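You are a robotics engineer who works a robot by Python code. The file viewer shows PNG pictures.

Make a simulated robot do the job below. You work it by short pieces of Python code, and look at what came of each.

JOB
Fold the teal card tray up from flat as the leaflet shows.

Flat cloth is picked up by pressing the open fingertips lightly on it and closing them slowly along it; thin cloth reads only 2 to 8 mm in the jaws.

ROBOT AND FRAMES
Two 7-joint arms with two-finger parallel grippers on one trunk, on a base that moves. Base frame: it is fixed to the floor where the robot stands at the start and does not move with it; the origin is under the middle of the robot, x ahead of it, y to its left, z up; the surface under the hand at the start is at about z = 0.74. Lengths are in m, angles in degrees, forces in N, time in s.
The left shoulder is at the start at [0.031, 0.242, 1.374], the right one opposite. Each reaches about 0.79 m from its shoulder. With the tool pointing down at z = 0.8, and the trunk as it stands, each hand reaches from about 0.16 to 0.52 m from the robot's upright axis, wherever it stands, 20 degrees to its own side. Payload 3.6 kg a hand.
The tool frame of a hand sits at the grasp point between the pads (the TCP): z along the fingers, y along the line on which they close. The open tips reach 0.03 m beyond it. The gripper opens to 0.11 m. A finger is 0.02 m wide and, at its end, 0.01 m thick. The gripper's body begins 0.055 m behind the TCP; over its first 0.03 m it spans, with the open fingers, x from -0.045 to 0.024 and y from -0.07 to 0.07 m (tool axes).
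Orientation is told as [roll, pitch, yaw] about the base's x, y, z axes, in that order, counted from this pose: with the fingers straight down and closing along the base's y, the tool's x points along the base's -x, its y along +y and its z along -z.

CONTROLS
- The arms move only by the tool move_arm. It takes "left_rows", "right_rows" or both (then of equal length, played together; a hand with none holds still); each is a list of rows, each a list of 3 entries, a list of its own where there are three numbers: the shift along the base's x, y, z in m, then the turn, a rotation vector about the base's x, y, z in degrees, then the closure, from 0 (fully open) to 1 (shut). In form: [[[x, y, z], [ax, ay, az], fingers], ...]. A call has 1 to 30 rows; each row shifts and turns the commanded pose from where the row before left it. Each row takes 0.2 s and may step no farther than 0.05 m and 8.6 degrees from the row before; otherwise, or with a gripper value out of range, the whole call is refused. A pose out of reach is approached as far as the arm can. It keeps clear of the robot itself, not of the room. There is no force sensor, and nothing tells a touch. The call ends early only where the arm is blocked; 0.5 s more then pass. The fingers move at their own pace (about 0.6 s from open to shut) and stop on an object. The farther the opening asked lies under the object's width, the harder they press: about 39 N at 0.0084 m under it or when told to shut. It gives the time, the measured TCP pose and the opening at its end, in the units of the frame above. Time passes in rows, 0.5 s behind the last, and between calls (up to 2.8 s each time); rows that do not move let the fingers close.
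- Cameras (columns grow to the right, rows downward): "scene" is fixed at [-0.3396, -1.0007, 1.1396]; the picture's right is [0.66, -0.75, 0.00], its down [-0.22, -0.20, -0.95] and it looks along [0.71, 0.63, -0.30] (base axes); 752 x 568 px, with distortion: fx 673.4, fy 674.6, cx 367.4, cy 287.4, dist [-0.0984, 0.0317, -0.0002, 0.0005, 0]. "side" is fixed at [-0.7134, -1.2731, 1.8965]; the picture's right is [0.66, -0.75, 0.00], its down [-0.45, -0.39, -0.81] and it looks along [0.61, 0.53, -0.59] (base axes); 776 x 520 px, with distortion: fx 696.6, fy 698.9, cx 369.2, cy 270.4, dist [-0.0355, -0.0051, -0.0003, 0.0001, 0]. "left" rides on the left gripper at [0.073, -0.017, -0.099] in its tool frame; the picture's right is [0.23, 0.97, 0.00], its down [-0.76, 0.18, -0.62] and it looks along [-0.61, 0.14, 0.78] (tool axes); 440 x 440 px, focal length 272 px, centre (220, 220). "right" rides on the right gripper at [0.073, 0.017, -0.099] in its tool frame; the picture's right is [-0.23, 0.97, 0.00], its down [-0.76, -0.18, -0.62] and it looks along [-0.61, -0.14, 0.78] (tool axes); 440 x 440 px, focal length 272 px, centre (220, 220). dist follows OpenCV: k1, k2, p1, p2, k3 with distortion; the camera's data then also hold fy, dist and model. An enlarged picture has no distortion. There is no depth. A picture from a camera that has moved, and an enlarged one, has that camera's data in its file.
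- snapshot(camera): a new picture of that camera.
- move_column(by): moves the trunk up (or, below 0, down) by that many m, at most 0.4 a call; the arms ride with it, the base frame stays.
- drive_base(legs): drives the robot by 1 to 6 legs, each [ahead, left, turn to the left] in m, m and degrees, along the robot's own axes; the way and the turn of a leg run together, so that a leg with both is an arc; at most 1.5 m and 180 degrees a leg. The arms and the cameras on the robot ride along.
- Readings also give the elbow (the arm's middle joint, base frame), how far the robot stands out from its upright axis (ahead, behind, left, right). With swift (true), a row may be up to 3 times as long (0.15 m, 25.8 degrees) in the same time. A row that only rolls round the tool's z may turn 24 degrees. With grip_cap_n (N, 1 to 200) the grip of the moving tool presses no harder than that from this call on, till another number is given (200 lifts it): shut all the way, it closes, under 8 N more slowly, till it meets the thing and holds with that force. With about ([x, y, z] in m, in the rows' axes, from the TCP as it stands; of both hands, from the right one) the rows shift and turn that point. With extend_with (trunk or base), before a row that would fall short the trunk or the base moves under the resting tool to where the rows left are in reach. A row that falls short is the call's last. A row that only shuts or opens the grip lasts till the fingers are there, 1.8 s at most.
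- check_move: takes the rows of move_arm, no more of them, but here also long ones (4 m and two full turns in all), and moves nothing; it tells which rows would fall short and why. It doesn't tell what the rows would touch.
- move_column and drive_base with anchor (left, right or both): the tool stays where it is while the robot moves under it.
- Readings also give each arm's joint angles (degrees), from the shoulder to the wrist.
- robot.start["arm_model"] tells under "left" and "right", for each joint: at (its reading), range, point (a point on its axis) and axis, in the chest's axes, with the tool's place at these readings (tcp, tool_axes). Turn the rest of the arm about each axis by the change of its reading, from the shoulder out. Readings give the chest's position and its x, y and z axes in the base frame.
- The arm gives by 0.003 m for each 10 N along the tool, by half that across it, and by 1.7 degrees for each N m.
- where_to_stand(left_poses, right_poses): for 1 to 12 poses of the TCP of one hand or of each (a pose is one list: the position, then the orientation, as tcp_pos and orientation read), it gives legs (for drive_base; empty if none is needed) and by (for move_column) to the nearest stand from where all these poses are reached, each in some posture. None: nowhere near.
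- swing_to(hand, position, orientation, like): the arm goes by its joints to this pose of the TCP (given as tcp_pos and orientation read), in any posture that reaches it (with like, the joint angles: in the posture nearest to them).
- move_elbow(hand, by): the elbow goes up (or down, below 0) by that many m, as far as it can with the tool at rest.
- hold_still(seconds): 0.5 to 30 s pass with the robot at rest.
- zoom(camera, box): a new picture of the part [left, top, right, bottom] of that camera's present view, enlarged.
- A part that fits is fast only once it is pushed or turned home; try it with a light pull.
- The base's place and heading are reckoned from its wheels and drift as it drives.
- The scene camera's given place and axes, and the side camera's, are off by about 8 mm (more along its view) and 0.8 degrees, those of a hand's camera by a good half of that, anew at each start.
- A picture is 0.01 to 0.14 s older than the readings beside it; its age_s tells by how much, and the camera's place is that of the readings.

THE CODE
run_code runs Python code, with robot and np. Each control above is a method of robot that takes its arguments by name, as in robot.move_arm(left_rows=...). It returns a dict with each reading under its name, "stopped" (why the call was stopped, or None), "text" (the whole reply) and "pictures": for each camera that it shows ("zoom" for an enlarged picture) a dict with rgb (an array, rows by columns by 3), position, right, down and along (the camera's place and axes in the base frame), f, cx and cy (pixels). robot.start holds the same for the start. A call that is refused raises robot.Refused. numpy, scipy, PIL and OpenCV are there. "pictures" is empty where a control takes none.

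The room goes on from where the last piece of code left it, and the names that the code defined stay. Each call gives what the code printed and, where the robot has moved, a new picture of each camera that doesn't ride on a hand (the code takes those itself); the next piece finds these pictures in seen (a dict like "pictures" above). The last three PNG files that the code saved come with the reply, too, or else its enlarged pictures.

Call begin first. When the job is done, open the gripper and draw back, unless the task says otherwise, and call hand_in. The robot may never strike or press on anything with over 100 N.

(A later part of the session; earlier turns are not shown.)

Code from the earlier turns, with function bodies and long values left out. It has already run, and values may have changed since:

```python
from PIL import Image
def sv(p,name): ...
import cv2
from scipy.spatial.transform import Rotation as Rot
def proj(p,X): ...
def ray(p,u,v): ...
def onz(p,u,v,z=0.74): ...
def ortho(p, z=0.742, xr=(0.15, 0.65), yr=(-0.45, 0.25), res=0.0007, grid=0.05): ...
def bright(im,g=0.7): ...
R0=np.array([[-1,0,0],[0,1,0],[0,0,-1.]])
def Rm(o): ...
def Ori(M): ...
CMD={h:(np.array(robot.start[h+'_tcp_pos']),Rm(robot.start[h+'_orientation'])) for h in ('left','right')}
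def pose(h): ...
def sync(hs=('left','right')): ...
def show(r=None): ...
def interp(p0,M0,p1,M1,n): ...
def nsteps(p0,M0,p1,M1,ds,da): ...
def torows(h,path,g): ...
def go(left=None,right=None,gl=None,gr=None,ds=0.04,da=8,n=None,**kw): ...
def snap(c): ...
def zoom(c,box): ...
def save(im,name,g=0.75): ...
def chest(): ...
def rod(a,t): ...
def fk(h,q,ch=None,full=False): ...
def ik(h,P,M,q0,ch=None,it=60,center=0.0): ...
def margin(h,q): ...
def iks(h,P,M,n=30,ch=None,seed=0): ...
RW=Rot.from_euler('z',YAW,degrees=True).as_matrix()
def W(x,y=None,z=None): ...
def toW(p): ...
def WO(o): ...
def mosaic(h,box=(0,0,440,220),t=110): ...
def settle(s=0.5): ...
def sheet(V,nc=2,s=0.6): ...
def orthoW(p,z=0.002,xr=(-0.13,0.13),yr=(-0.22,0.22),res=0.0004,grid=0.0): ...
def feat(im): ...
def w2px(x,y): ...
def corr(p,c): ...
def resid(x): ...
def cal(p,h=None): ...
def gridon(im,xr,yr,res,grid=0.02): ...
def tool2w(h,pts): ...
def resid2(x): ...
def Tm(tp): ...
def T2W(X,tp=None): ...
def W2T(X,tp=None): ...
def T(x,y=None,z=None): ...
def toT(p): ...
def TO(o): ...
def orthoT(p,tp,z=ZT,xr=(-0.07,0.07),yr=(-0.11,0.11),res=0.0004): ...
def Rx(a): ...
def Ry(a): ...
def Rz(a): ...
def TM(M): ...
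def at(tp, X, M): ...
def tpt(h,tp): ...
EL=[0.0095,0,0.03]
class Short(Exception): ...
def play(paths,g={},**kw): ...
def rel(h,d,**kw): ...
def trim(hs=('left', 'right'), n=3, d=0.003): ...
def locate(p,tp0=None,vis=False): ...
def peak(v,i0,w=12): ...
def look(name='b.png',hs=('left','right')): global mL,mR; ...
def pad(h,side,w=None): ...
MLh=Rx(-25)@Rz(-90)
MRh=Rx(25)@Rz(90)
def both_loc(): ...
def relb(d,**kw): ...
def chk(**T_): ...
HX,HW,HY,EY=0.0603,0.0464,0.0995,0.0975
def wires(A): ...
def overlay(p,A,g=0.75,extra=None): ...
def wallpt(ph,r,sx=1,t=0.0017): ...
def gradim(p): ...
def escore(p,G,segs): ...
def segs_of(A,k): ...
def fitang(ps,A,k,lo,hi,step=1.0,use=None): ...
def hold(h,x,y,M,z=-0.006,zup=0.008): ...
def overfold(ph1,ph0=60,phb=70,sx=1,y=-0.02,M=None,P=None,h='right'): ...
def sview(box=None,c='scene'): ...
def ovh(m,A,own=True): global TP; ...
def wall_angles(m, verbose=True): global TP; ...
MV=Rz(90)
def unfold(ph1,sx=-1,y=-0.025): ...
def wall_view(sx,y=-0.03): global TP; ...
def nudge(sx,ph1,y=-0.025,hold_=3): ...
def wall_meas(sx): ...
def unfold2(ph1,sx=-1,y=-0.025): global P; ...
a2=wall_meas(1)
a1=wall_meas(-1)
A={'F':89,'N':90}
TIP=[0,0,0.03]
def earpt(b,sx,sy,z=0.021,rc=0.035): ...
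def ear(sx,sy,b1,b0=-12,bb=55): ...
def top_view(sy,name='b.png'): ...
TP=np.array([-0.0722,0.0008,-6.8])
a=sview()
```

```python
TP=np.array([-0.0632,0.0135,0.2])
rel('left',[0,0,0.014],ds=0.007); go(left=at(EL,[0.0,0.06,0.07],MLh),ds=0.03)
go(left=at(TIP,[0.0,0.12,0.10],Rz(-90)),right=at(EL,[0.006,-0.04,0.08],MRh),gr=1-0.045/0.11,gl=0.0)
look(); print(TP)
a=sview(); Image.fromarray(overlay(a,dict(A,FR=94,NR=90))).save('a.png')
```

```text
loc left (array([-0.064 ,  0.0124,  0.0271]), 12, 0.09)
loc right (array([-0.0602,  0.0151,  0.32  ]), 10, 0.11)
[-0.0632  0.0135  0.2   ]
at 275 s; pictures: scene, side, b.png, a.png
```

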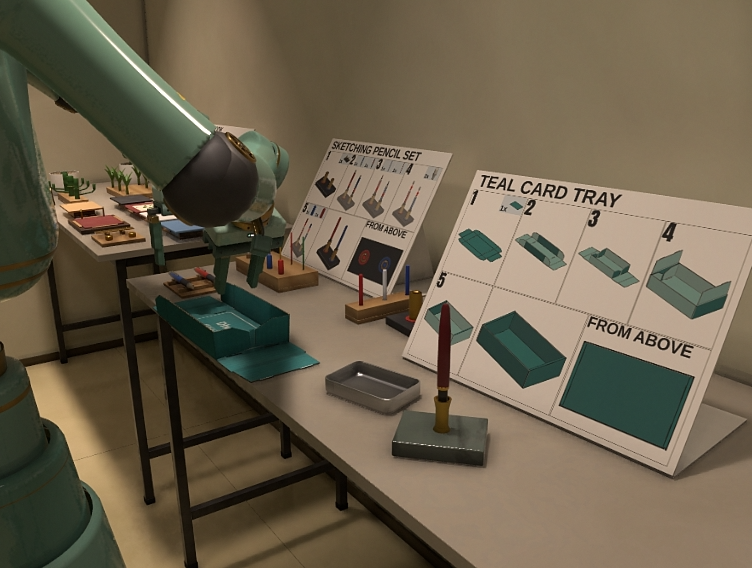

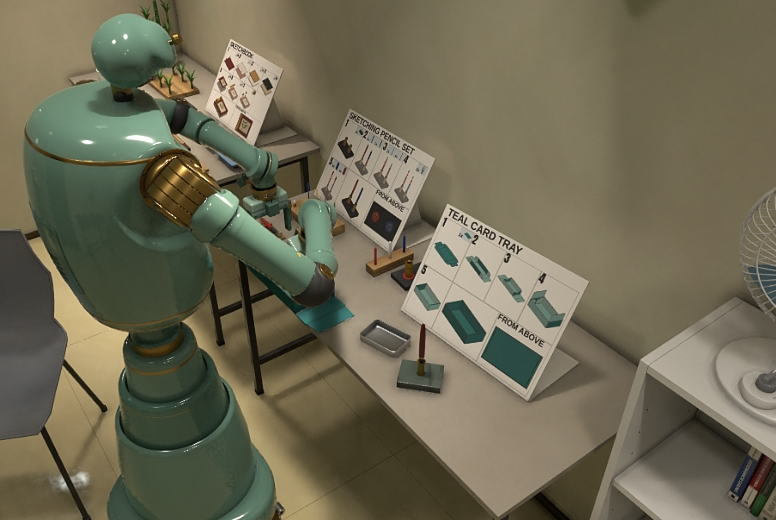

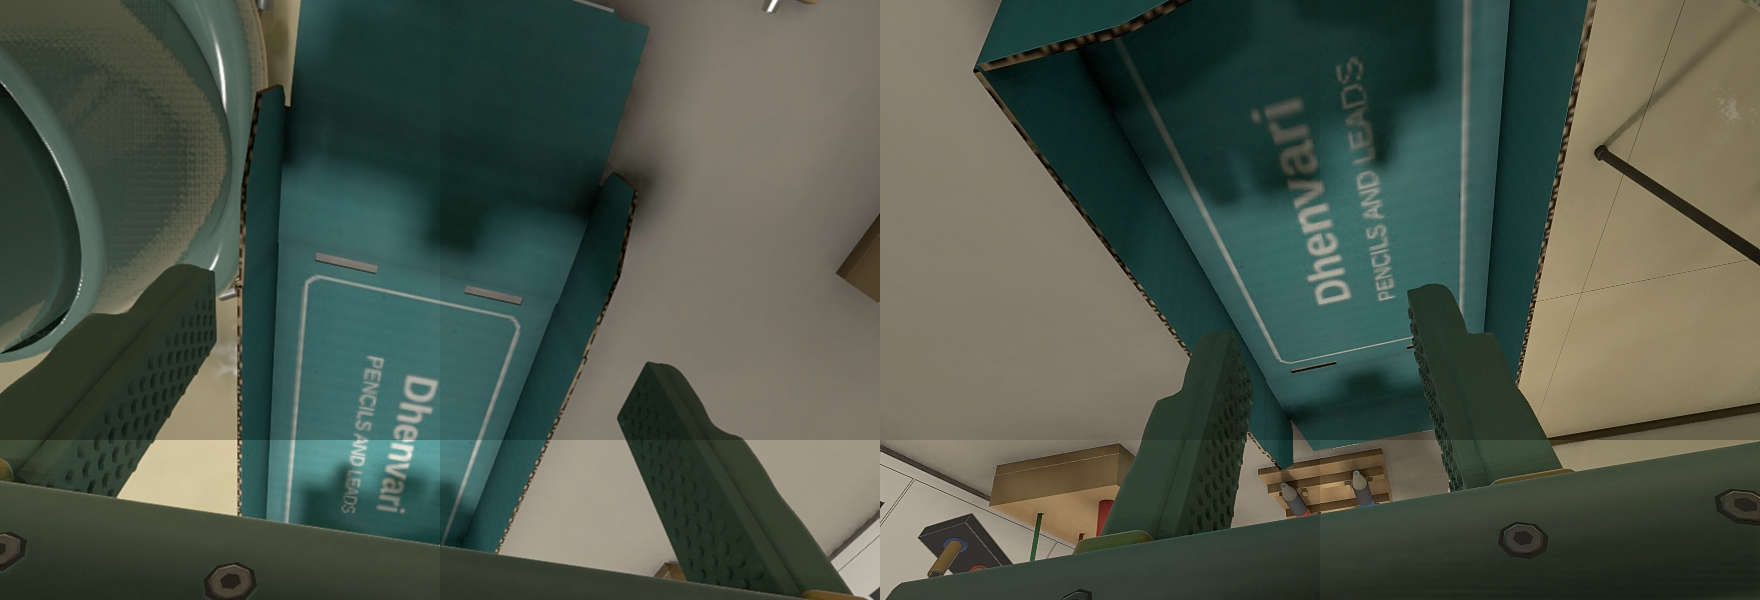

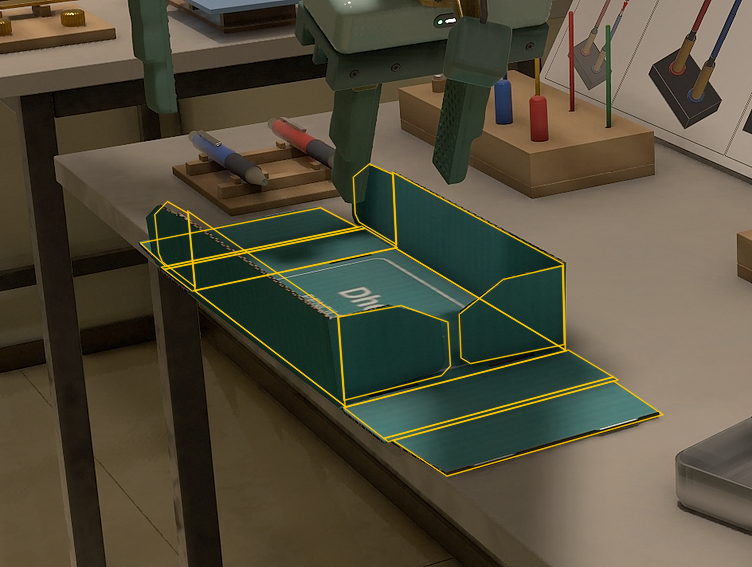

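```python
TP=np.array([-0.0625,0.0135,0.15])
hold('right',0.004,-0.025,MRh,z=-0.0065)
def earpose(b,sx,sy,z=0.014,rc=0.037,lean=12):
    a=np.radians(b); n=np.array([sx*np.cos(a),sy*np.sin(a),0])
    M=Rot.from_rotvec(np.cross([0,0,1.],n)*np.radians(lean)).as_matrix()@Rz(-90*sy)
    return at(TIP,earpt(b,sx,sy,z,rc),M)
def loc1(h):
    m=mosaic(h,(0,0,440,220),220); return locate(cal(m))
def ear2(sx,sy,b1,b0=-14,bb=55):
    global TP
    h='left' if sy>0 else 'right'; o='right' if sy>0 else 'left'; g={'gl' if sy>0 else 'gr':1.0}
    go(**{h:earpose(b0,sx,sy,0.075)},**g)
    go(**{h:earpose(b0,sx,sy)},ds=0.02)
    ref=loc1(o)[0]; TP0=TP.copy(); b=b0
    for stop in (20,50,85,115,b1):
        play({h:[earpose(x,sx,sy) for x in np.linspace(b,stop,int(np.ceil((stop-b)/6))+1)[1:]]}); b=stop
        t=loc1(o); print(stop,t,np.round((pose(h)[0]-CMD[h][0])@RW*1000,1))
        if t[0] is not None and ref is not None and t[1]>=4 and np.abs(t[0]-ref)[:2].max()>0.002: TP=TP0+t[0]-ref
    play({h:[earpose(x,sx,sy) for x in list(np.arange(b1-9,bb,-9))+[bb]]})
    go(**{h:earpose(bb,sx,sy,0.075)},ds=0.02)
ear2(-1,1,130); m=top_view(1)
a=sview(); Image.fromarray(overlay(a,dict(A,FR=94,NR=90,NL=90))).save('a.png')
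```

```text
20 (array([-0.0617,  0.0138,  0.4691]), 10, 0.27) [ 1.4 -0.6  0.8]
50 (array([-0.0617,  0.0138,  0.4672]), 10, 0.28) [-0.  -0.4  0.1]
85 (array([-0.0616,  0.0137,  0.4692]), 10, 0.27) [ 1.7 -0.9  0.3]
115 (array([-0.0616,  0.0138,  0.4653]), 10, 0.28) [1.4 0.  0.6]
130 (array([-0.0617,  0.0138,  0.4639]), 10, 0.28) [1.6 0.9 1.2]
(array([-0.063 ,  0.0144,  0.2366]), 6, 0.03)
at 292 s; pictures: scene, side, b.png, a.png
```

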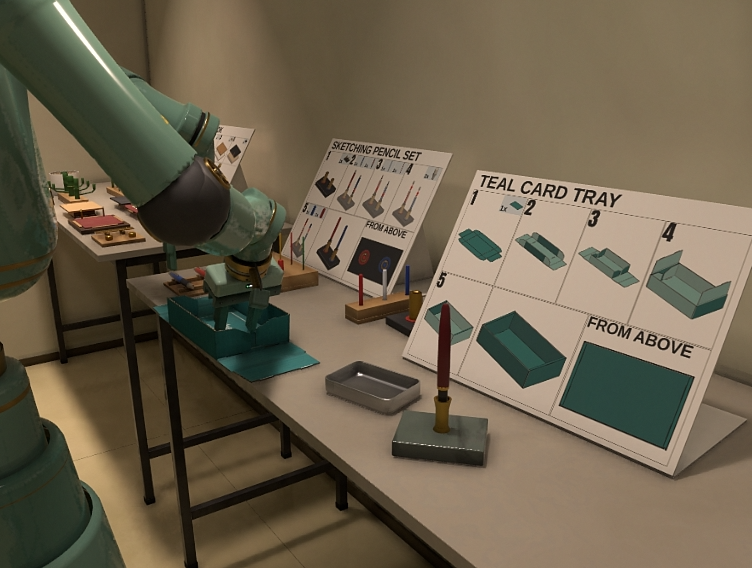

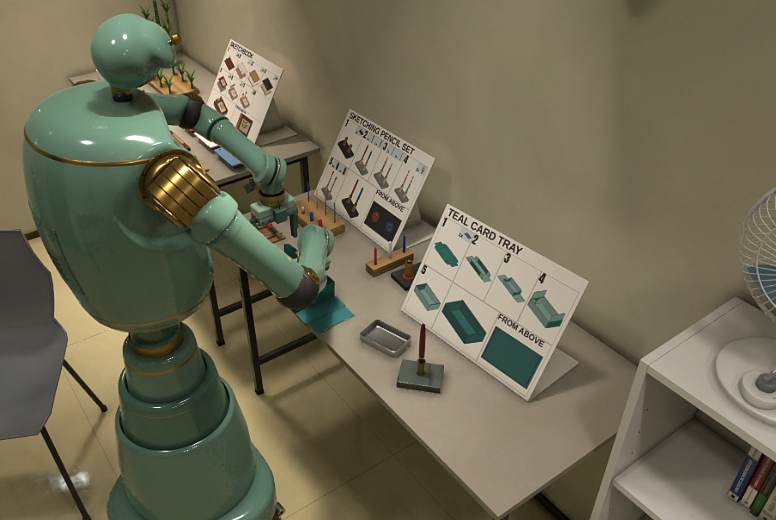

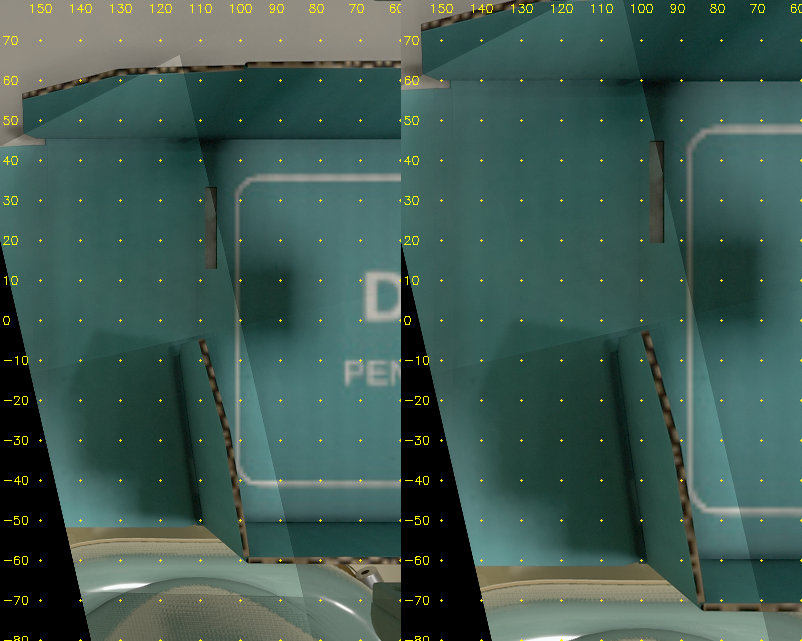

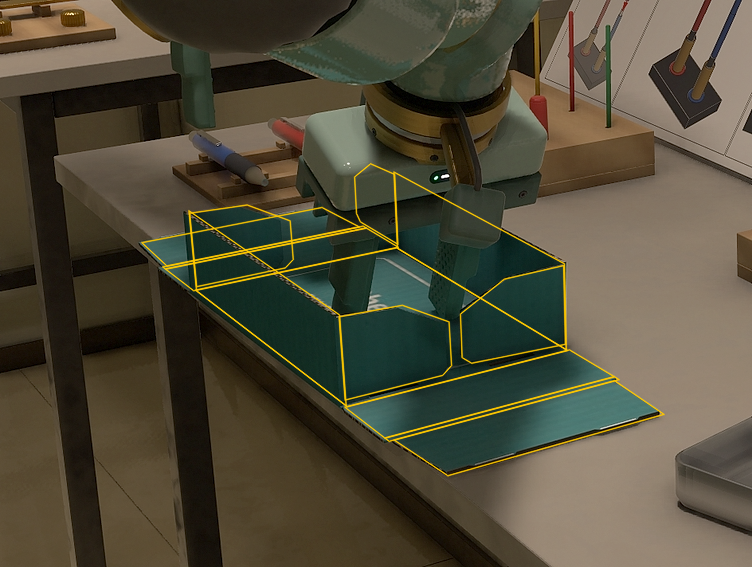

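```python
def ear_more(sx,sy,b1,b0=60):
    h='left' if sy>0 else 'right'; g={'gl' if sy>0 else 'gr':1.0}
    go(**{h:earpose(b0,sx,sy,0.075)},**g); go(**{h:earpose(b0,sx,sy)},ds=0.02)
    play({h:[earpose(x,sx,sy) for x in list(np.arange(b0+7,b1,7))+[b1]*3+list(np.arange(b1-9,b0,-9))+[b0]]})
    go(**{h:earpose(b0,sx,sy,0.075)},ds=0.02)
ear_more(-1,1,137)
ear2(1,1,135); m=top_view(1)
a=sview(); Image.fromarray(overlay(a,dict(A,FR=94,NR=90,NL=90,FL=90))).save('a.png')
```

```text
20 (array([-0.0614,  0.014 ,  0.4938]), 10, 0.28) [ 0.4  2.1 -0.4]
50 (array([-0.0615,  0.0141,  0.506 ]), 10, 0.29) [-1.   1.1  1.1]
85 (array([-0.0614,  0.0142,  0.5171]), 10, 0.27) [ 0.4  2.1 -0.3]
115 (array([-0.0614,  0.0143,  0.5025]), 10, 0.27) [2.1 0.1 1. ]
135 (array([-0.0614,  0.0142,  0.5162]), 10, 0.27) [ 0.2 -0.   0.2]
(array([-0.0625,  0.0141,  0.1705]), 6, 0.12)
at 314 s; pictures: scene, side, b.png, a.png
```

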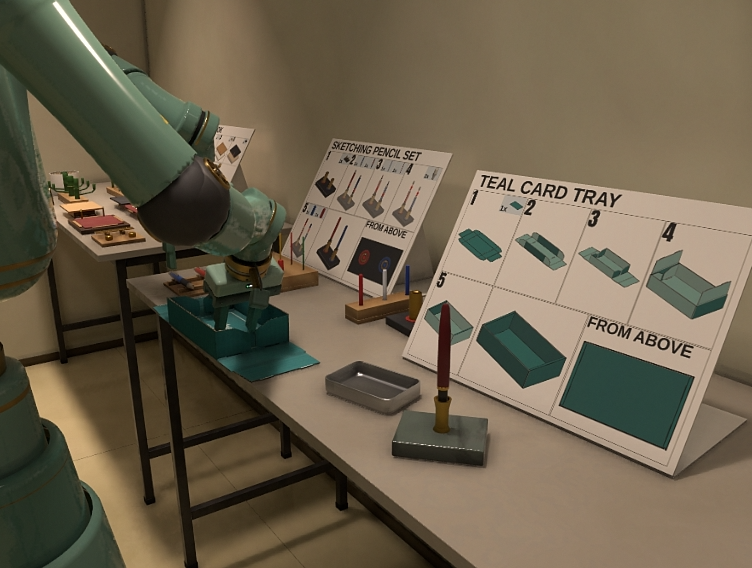

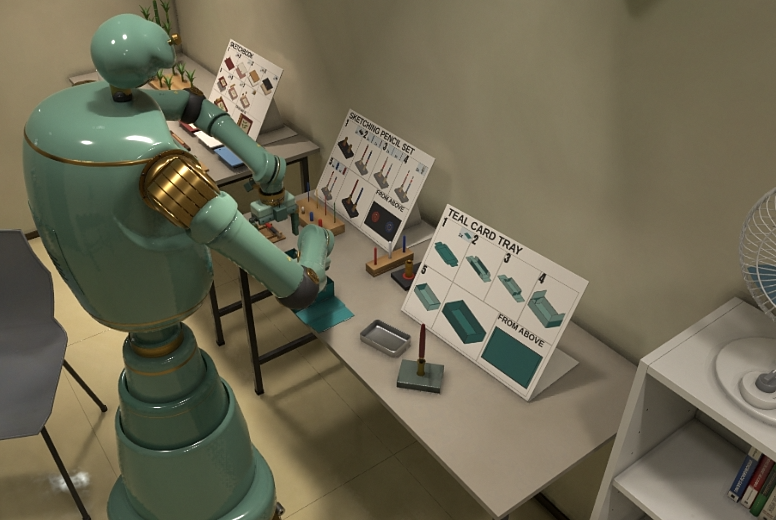

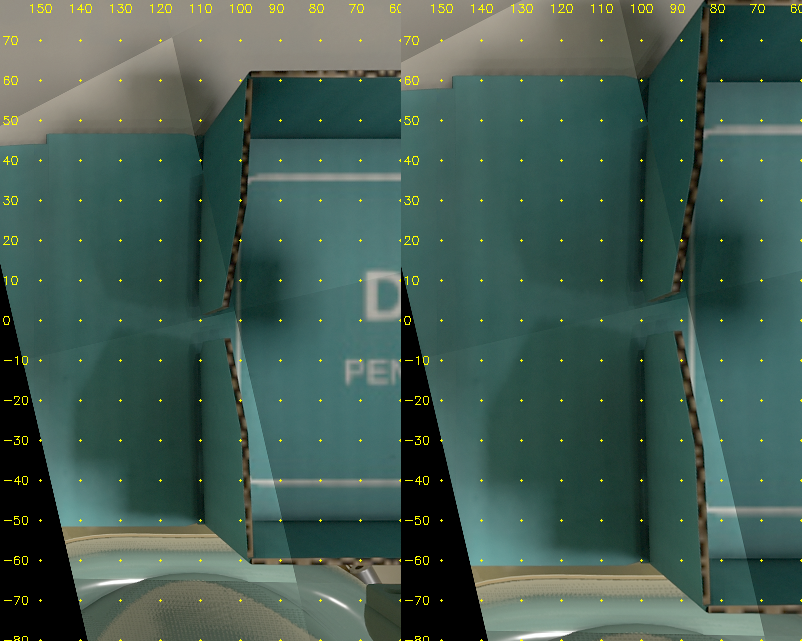

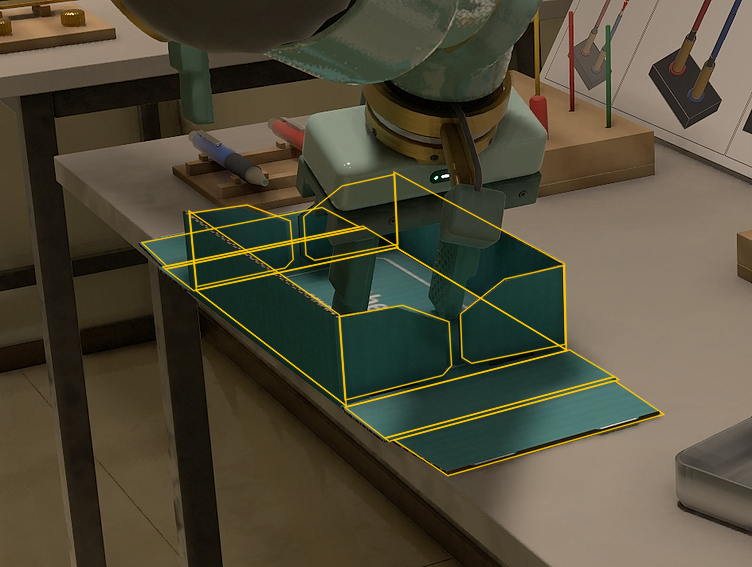

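```python
go(left=at(TIP,[-0.01,0.10,0.075],Rz(-90)))
m=mosaic('left',(0,0,440,220),110); p=cal(m); t=locate(p); print(t)
go(left=at(TIP,[-0.01,0.14,0.075],Rz(-90)))
m2=mosaic('left',(0,0,440,220),110); p2=cal(m2); print(locate(p2))
xr=(-0.075,0.075); yr=(0.085,0.21)
im=orthoT(p2,TP,z=0.0017,xr=xr,yr=yr,res=0.00018)
f=im.astype(np.float32); g=f/ (cv2.GaussianBlur(f,(0,0),25)+5); en=np.clip(110+(g-0.93)*600,0,255).astype(np.uint8)
Image.fromarray(np.hstack([gridon(bright(im,0.6),xr,yr,0.00018,0.01),en])).save('a.png')
z=zoom('scene',[235,325,335,400]); save(z['rgb'],'b.png',0.6)
z=zoom('scene',[640,225,750,330]); save(z['rgb'],'c.png',0.6)
```

```text
(array([-0.0623,  0.0156,  0.4896]), 4, 0.14)
(None, 0, None)
at 315 s; pictures: scene, side, a.png, b.png, c.png
```

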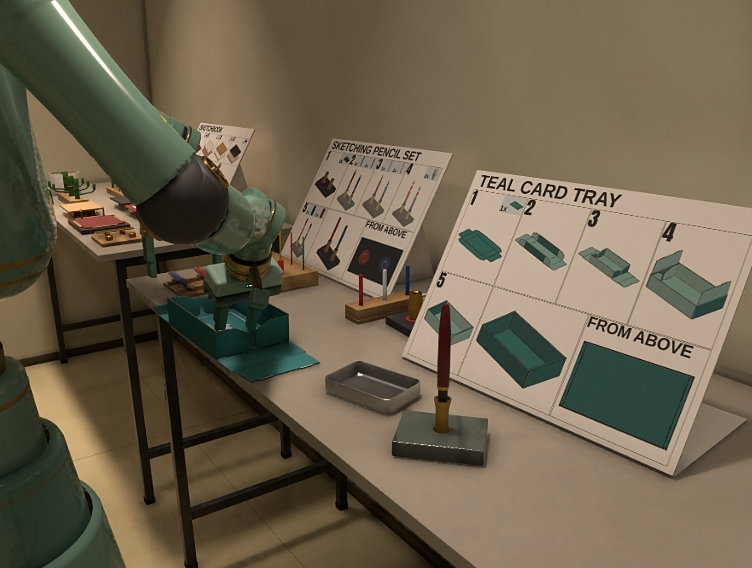

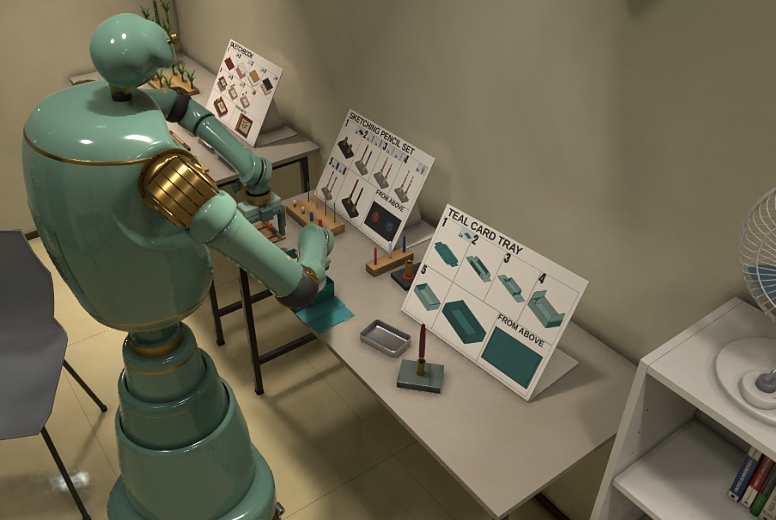

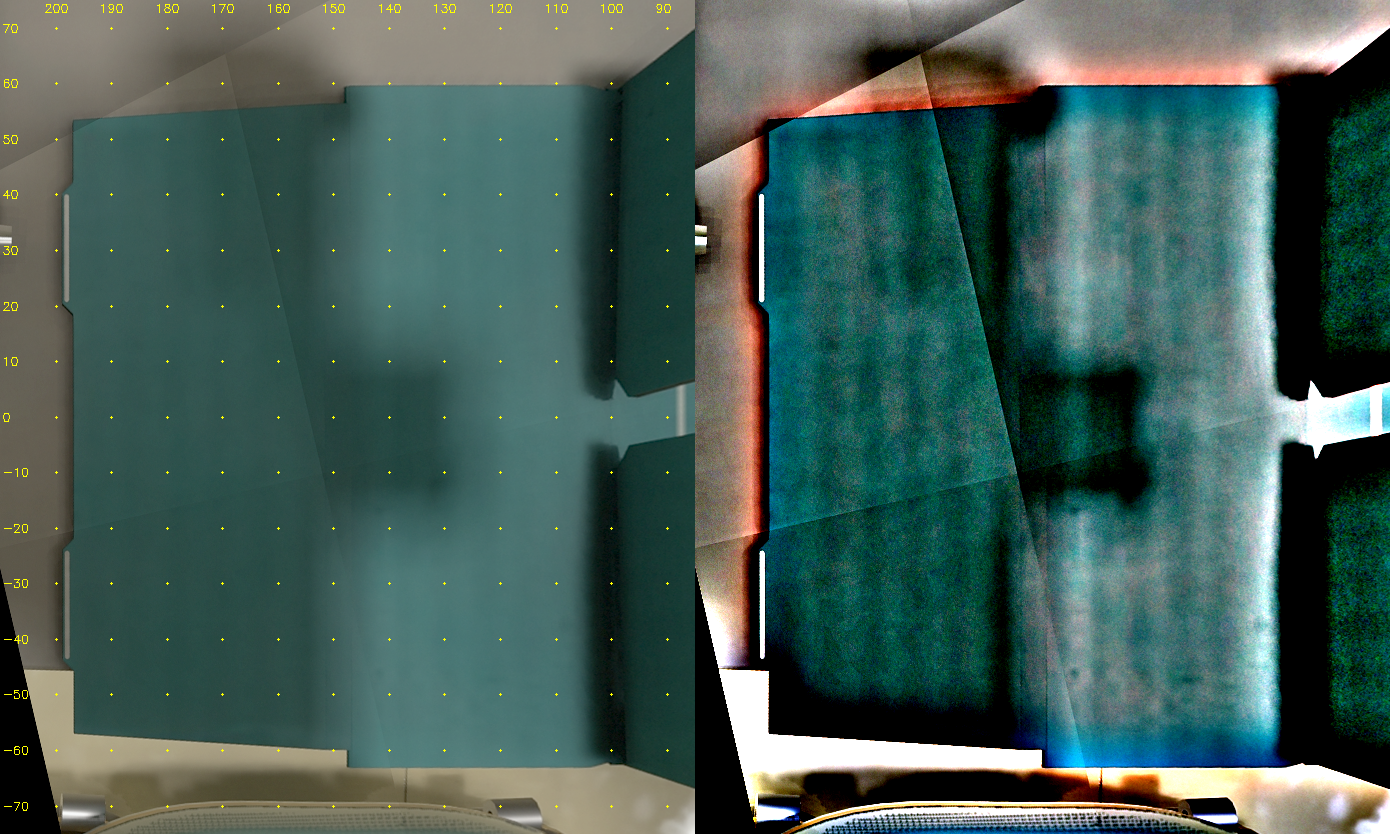

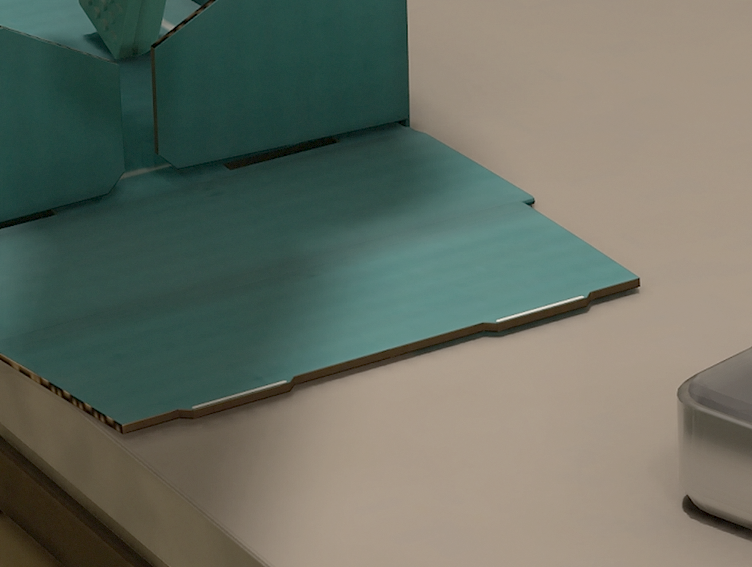

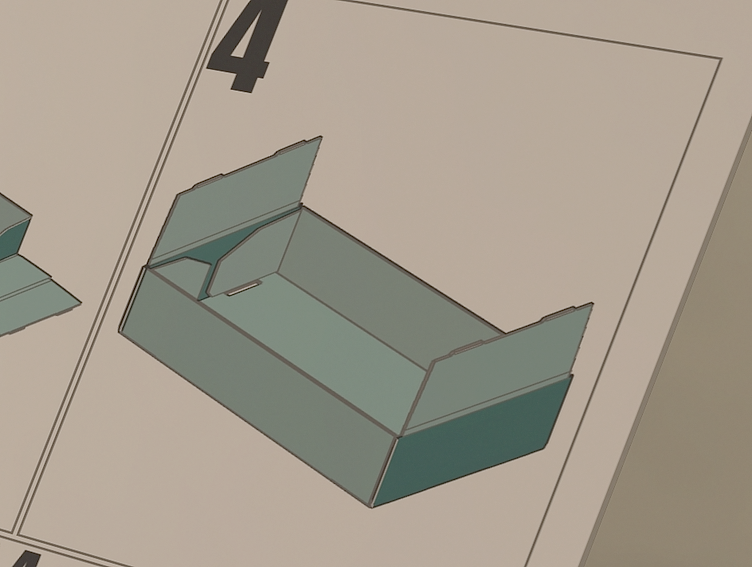

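```python
HY,EW,RO,IW=0.1005,0.047,0.0045,0.045
A={'F':89,'N':90,'FR':93,'NR':90,'NL':89,'FL':88}
go(left=at(TIP,[0.0,0.14,0.10],Rz(-90)))
rel('right',[0,0,0.015],ds=0.007); rel('right',[0,0,0.07],ds=0.03)
Mp=Ry(20)@Rz(90); EP=[0,0.010,0.03]
go(right=at(EP,[0.074,-0.08,0.075],Mp),gr=1.0)
go(right=at(EP,[0.074,-0.08,0.012],Mp),ds=0.02)
go(right=at(EP,[0.0545,-0.08,0.012],Mp),ds=0.003)
go(right=at(EP,[0.07,-0.08,0.014],Mp),ds=0.01)
go(right=at(EP,[0.07,-0.08,0.08],Mp),ds=0.03)
go(right=at(TIP,[0.0,-0.07,0.10],Rz(90)),gr=0.0); go(left=at(TIP,[0.0,0.08,0.10],Rz(-90)))
TP=np.array([-0.067,0.013,-2.0]); look()
a=sview(); Image.fromarray(overlay(a,A)).save('a.png')
```

```text
NOTE right hand out of reach, approached as far as the arm can : row 2 (row 2: the arm is stretched; short by 0.009 m and 0.0 degrees)
STOPPED None
Traceback (most recent call last):
  File "code54", line 7, in <module>
    go(right=at(EP,[0.074,-0.08,0.012],Mp),ds=0.02)
    ~~^^^^^^^^^^^^^^^^^^^^^^^^^^^^^^^^^^^^^^^^^^^^^
  File "code5", line 49, in go
    return play({h:interp(*CMD[h],*T[h],n) for h in T},g,**kw)
  File "code21", line 13, in play
    print('STOPPED',r['stopped']); sync(paths.keys()); raise Short()
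                                                       ^^^^^^^^^^^^^
Short
at 320 s; pictures: scene, side
```

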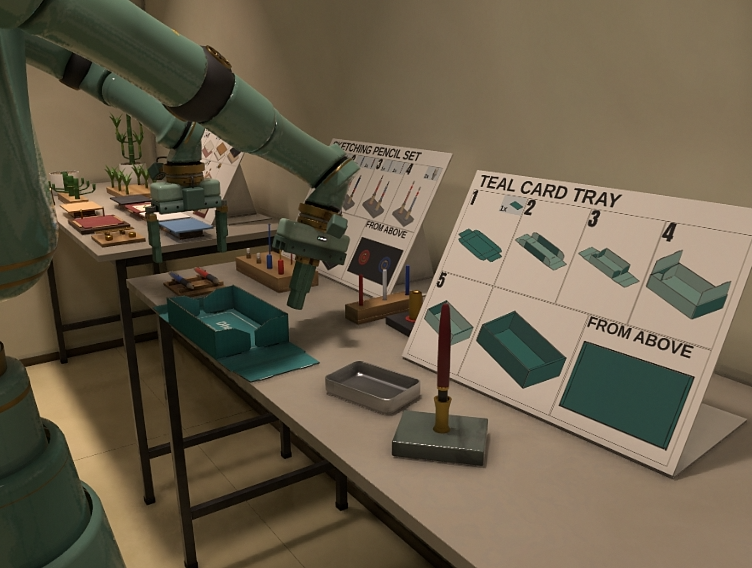

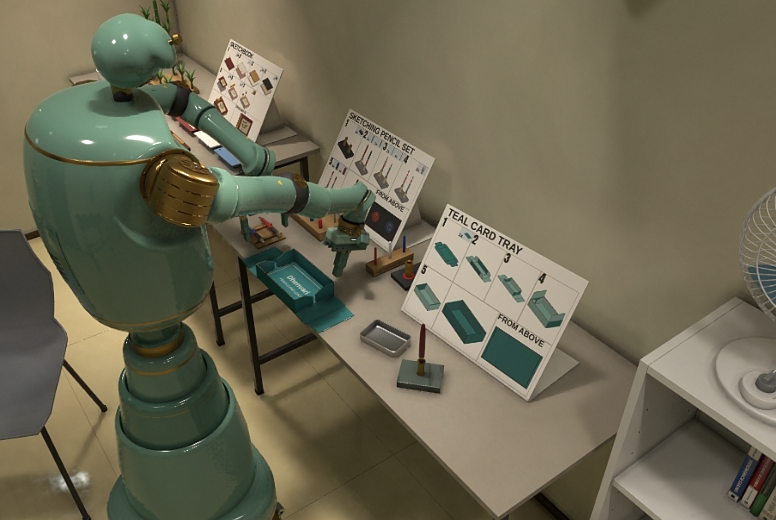

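```python
rel('right',[0,0,0.035],ds=0.02)
P=pad('right',-1,0.05)
go(right=at(P,[0.074,-0.07,0.075],MV),gr=1-0.05/0.11)
trim(['right'],n=2)
go(right=at(P,[0.072,-0.07,0.025],MV),ds=0.02)
go(right=at(P,[0.0548,-0.07,0.025],MV),ds=0.003)
go(right=at(P,[0.068,-0.07,0.025],MV),ds=0.01)
go(right=at(P,[0.068,-0.07,0.08],MV),ds=0.03)
go(right=at(TIP,[0.0,-0.07,0.10],Rz(90)),gr=0.0); go(left=at(TIP,[0.0,0.08,0.10],Rz(-90)))
TP=np.array([-0.067,0.013,-2.0]); look()
a=sview(); Image.fromarray(overlay(a,A)).save('a.png')
```

```text
trim right [ 1.1 -1.1 -0.6] [0.5 0.6 0.4] [-0.09  0.05  0.22]
loc left (array([-0.0689,  0.0157, -1.5224]), 12, 0.13)
loc right (array([-0.0669,  0.0148, -1.403 ]), 10, 0.07)
at 331 s; pictures: scene, side, b.png, a.png
```

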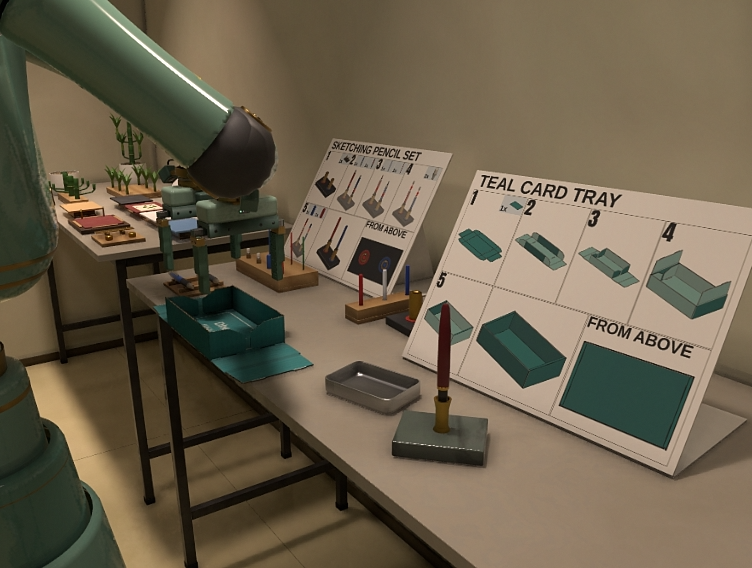

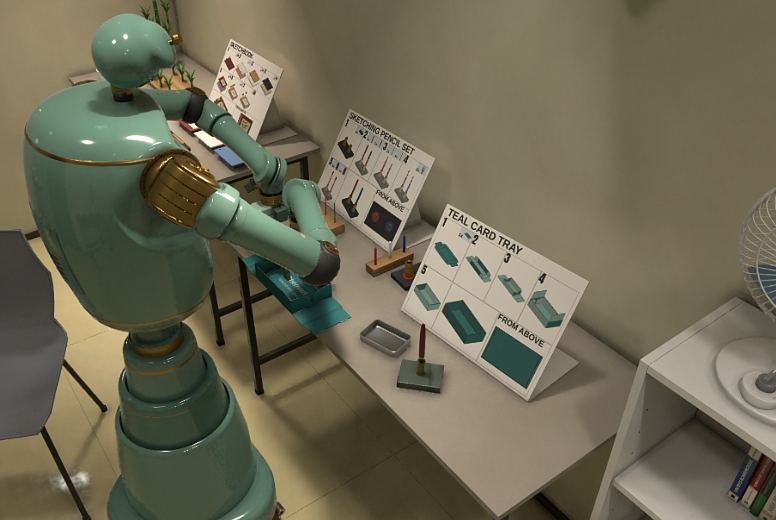

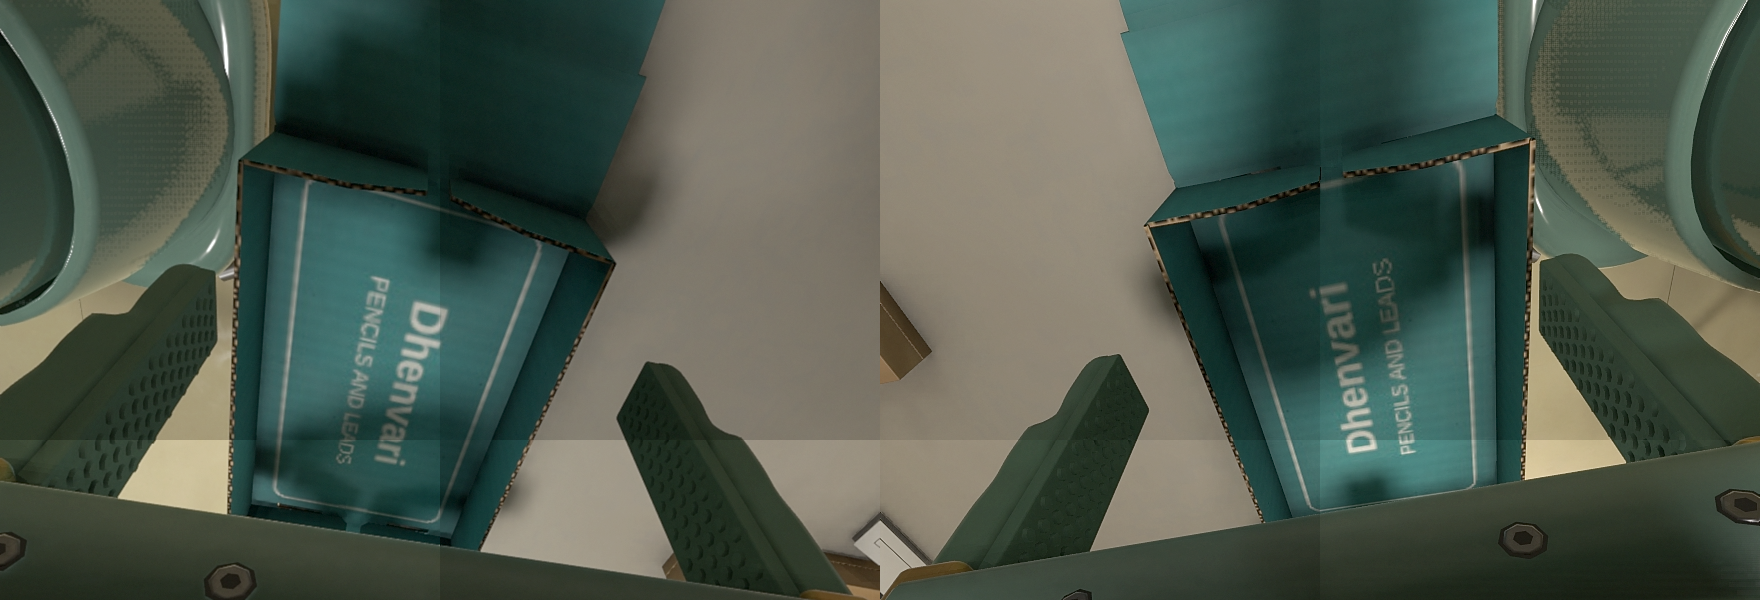

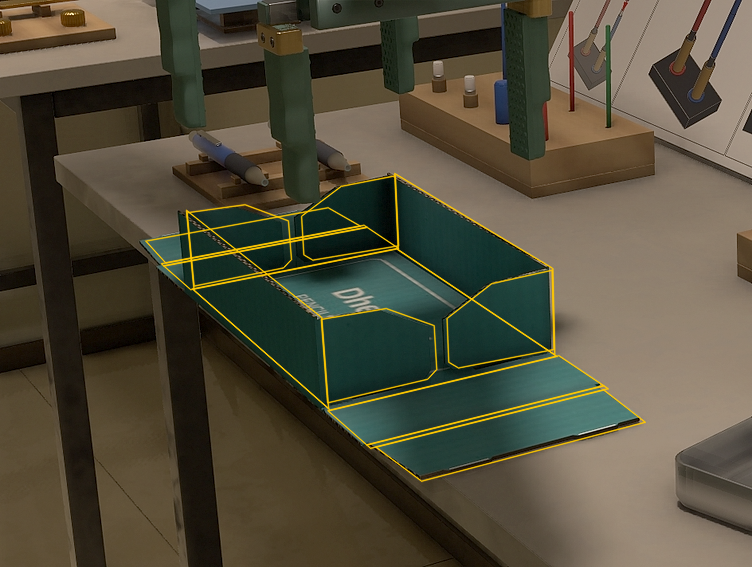

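```python
TP=np.array([-0.068,0.015,-1.46])
m=top_view(-1)
def boxpts(lo,hi,s=0.002):
    ax=[np.linspace(l,h,max(2,int(round((h-l)/s))+1)) for l,h in zip(lo,hi)]
    G=np.stack(np.meshgrid(*ax,indexing='ij'),-1).reshape(-1,3)
    return G[(np.isclose(G,lo)|np.isclose(G,hi)).any(1)]
def fingerpts(w,s=0.001):
    out=[]
    for sd in (1,-1):
        a=np.vstack([boxpts([-0.01,w/2,0.002],[0.01,w/2+0.01,0.03],s),boxpts([-0.011,w/2,-0.055],[0.011,w/2+0.016,0.002],2*s)]); a[:,1]*=sd; out.append(a)
    return np.vstack(out)
def bodypts(h):
    cy=0.017 if h=='right' else -0.017
    return np.vstack([boxpts([-0.024,-0.07,-0.105],[0.024,0.07,-0.055],0.005),boxpts([-0.045,-0.02,-0.10],[-0.024,0.02,-0.06],0.005),
      boxpts([0.055,cy-0.018,-0.13],[0.10,cy+0.018,-0.085],0.005),boxpts([-0.04,-0.04,-0.23],[0.04,0.04,-0.105],0.008)])
def inT(pose_,pts): return toT(pts@pose_[1].T+pose_[0])
def traypts(A,s=0.003):
    out={}
    for k,v in wires(A).items():
        o=[]; c=v.mean(0)
        for i in range(len(v)):
            a,b=v[i],v[(i+1)%len(v)]; n=max(2,int(np.linalg.norm(b-a)/s))
            e=a+(b-a)*np.linspace(0,1,n)[:,None]
            for f in np.linspace(0,1,16): o.append(c+(e-c)*f)
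        out[k]=np.vstack(o)
    return out
from scipy.spatial import cKDTree
def clear(P1,P2): return round(float(cKDTree(P2).query(P1)[0].min()),4)
FC=fingerpts(0)
def liftpose(al,sy,r=0.036,xt=-0.0555,th=60,yw=35,gap=0.0):
    M=Rz(-sy*yw)@Ry(-th); a=np.radians(al)
    u=np.array([0,sy*np.cos(a),np.sin(a)]); n=np.array([0,-sy*np.sin(a),np.cos(a)]); o=np.array([0,sy*HY,0.0017])
    Q=(FC-np.array(TIP))@(M@R0).T
    base=o+r*u+[xt-(Q[:,0].max()-0.006),0,0]
    X=Q+base; k=(X[:,0]>-0.0615)&((X-o)@u<EW)
    d=((X[k]-o)@n).max()+0.0017+gap
    return at(TIP,base-d*n,M), (X[k][np.argmax((X[k]-o)@n)]-d*n)
for al in (-8,0,20,40,60,80,90):
    ps,c=liftpose(al,1); F=inT(ps,FC); B=inT(ps,bodypts('left')); tp_=traypts(dict(A,L=max(al,0)))
    print(al,'tip',np.round(toT(ps[0]+ps[1]@TIP),4),'contact',np.round(c,4),'xmax',F[:,0].max().round(4),'body-tray',clear(B,np.vstack(list(tp_.values()))),'bodyxmax',B[:,0].max().round(3),'finger-wall',clear(F,np.vstack([tp_['N'],tp_['NL']])),'finger-inner',clear(F,tp_['Li']))
chk(left=liftpose(-8,1)[0]); chk(right=liftpose(-8,-1)[0]); chk(left=liftpose(90,1)[0])
```

```text
(array([-0.0667,  0.0154, -1.4352]), 8, 0.09)
-8 tip [-0.0593  0.1334 -0.0232] contact [-0.0609  0.1466 -0.0065] xmax -0.0495 body-tray 0.043 bodyxmax -0.07 finger-wall 0.029 finger-inner 0.0071
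0 tip [-0.0593  0.1365 -0.0157] contact [-0.0612  0.1463  0.    ] xmax -0.0495 body-tray 0.0483 bodyxmax -0.07 finger-wall 0.0285 finger-inner 0.003
20 tip [-0.0593  0.139   0.0012] contact [-0.0614  0.1319  0.0113] xmax -0.0495 body-tray 0.0443 bodyxmax -0.07 finger-wall 0.0297 finger-inner 0.003
40 tip [-0.0593  0.138   0.013 ] contact [-0.061   0.1269  0.0217] xmax -0.0495 body-tray 0.0449 bodyxmax -0.07 finger-wall 0.0287 finger-inner 0.0085
60 tip [-0.0593  0.132   0.0251] contact [-0.061   0.121   0.0337] xmax -0.0495 body-tray 0.0537 bodyxmax -0.07 finger-wall 0.0227 finger-inner 0.0102
80 tip [-0.0593  0.1206  0.0347] contact [-0.061   0.1096  0.0434] xmax -0.0495 body-tray 0.0636 bodyxmax -0.07 finger-wall 0.0114 finger-inner 0.0087
90 tip [-0.0593  0.1133  0.0377] contact [-0.061   0.1022  0.0464] xmax -0.0495 body-tray 0.0692 bodyxmax -0.07 finger-wall 0.0043 finger-inner 0.0072
every row is in reach
every row is in reach
every row is in reach
at 331 s; pictures: scene, side, b.png
```

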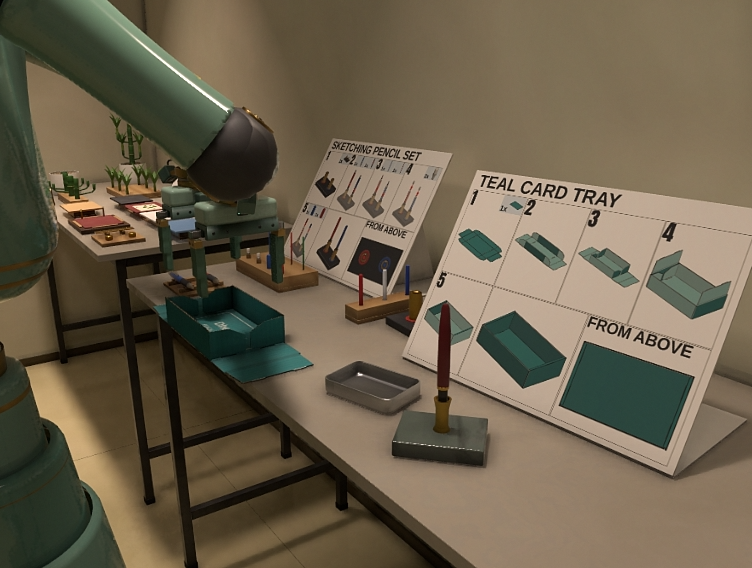

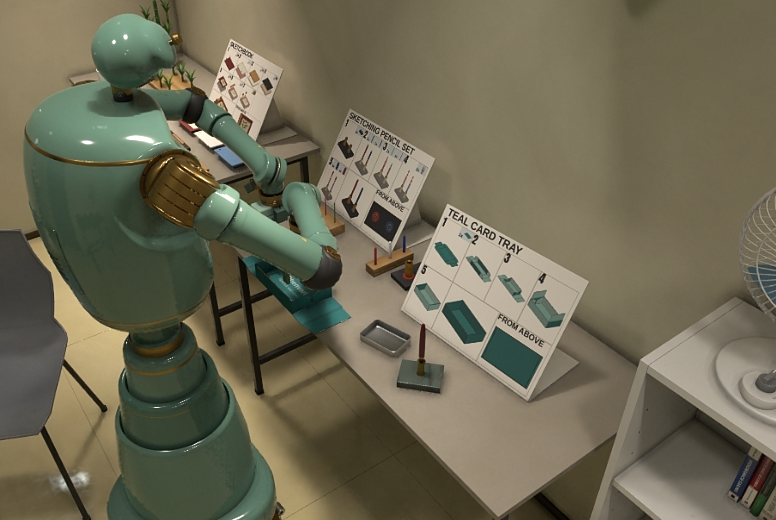

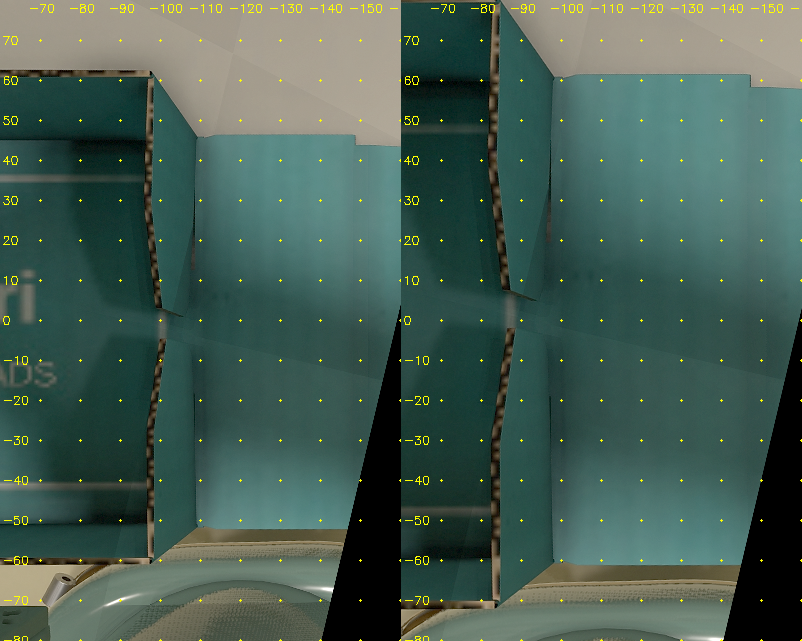

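```python
go(right=at(EL,[0.004,-0.025,0.07],MRh),left=at(TIP,[-0.03,0.15,0.10],Rz(-90)),gr=1-0.045/0.11,gl=1.0)
hold('right',0.004,-0.02,MRh,z=-0.0065)
def off(ps,d): return (ps[0]+RW@Tm(TP)@np.array(d,float),ps[1])
p0=liftpose(-8,1)[0]
go(left=off(p0,[-0.025,0.015,0.09]))
go(left=off(p0,[-0.03,0.015,0.0]),ds=0.025)
go(left=p0,ds=0.008)
show(); look(); SB=[110,230,350,410]
a=sview([90,240,250,360]); Image.fromarray(overlay(a,A)).save('a.png')
```

```text
left [0.2311 0.0256 0.7317] [  0.  -59.9 -48.8] w 0.0001 J [-6.4, 36.6, -46.9, 89.8, -95.7, -9.8, 123.7] elb [-0.    0.33  1.01]
right [ 0.2707 -0.1631  0.7729] [ -0.1 -25.6  75.9] w 0.0449 J [35.0, 17.0, -64.6, 79.0, 71.2, -70.6, -21.7] elb [ 0.03 -0.41  1.02]
t 341.5 stopped None chest [-0.0847, -0.071, 1.2749]
loc left (None, 0, None)
loc right (array([-0.066 ,  0.0142, -1.3731]), 10, 0.34)
at 341 s; pictures: scene, side, b.png, a.png
```

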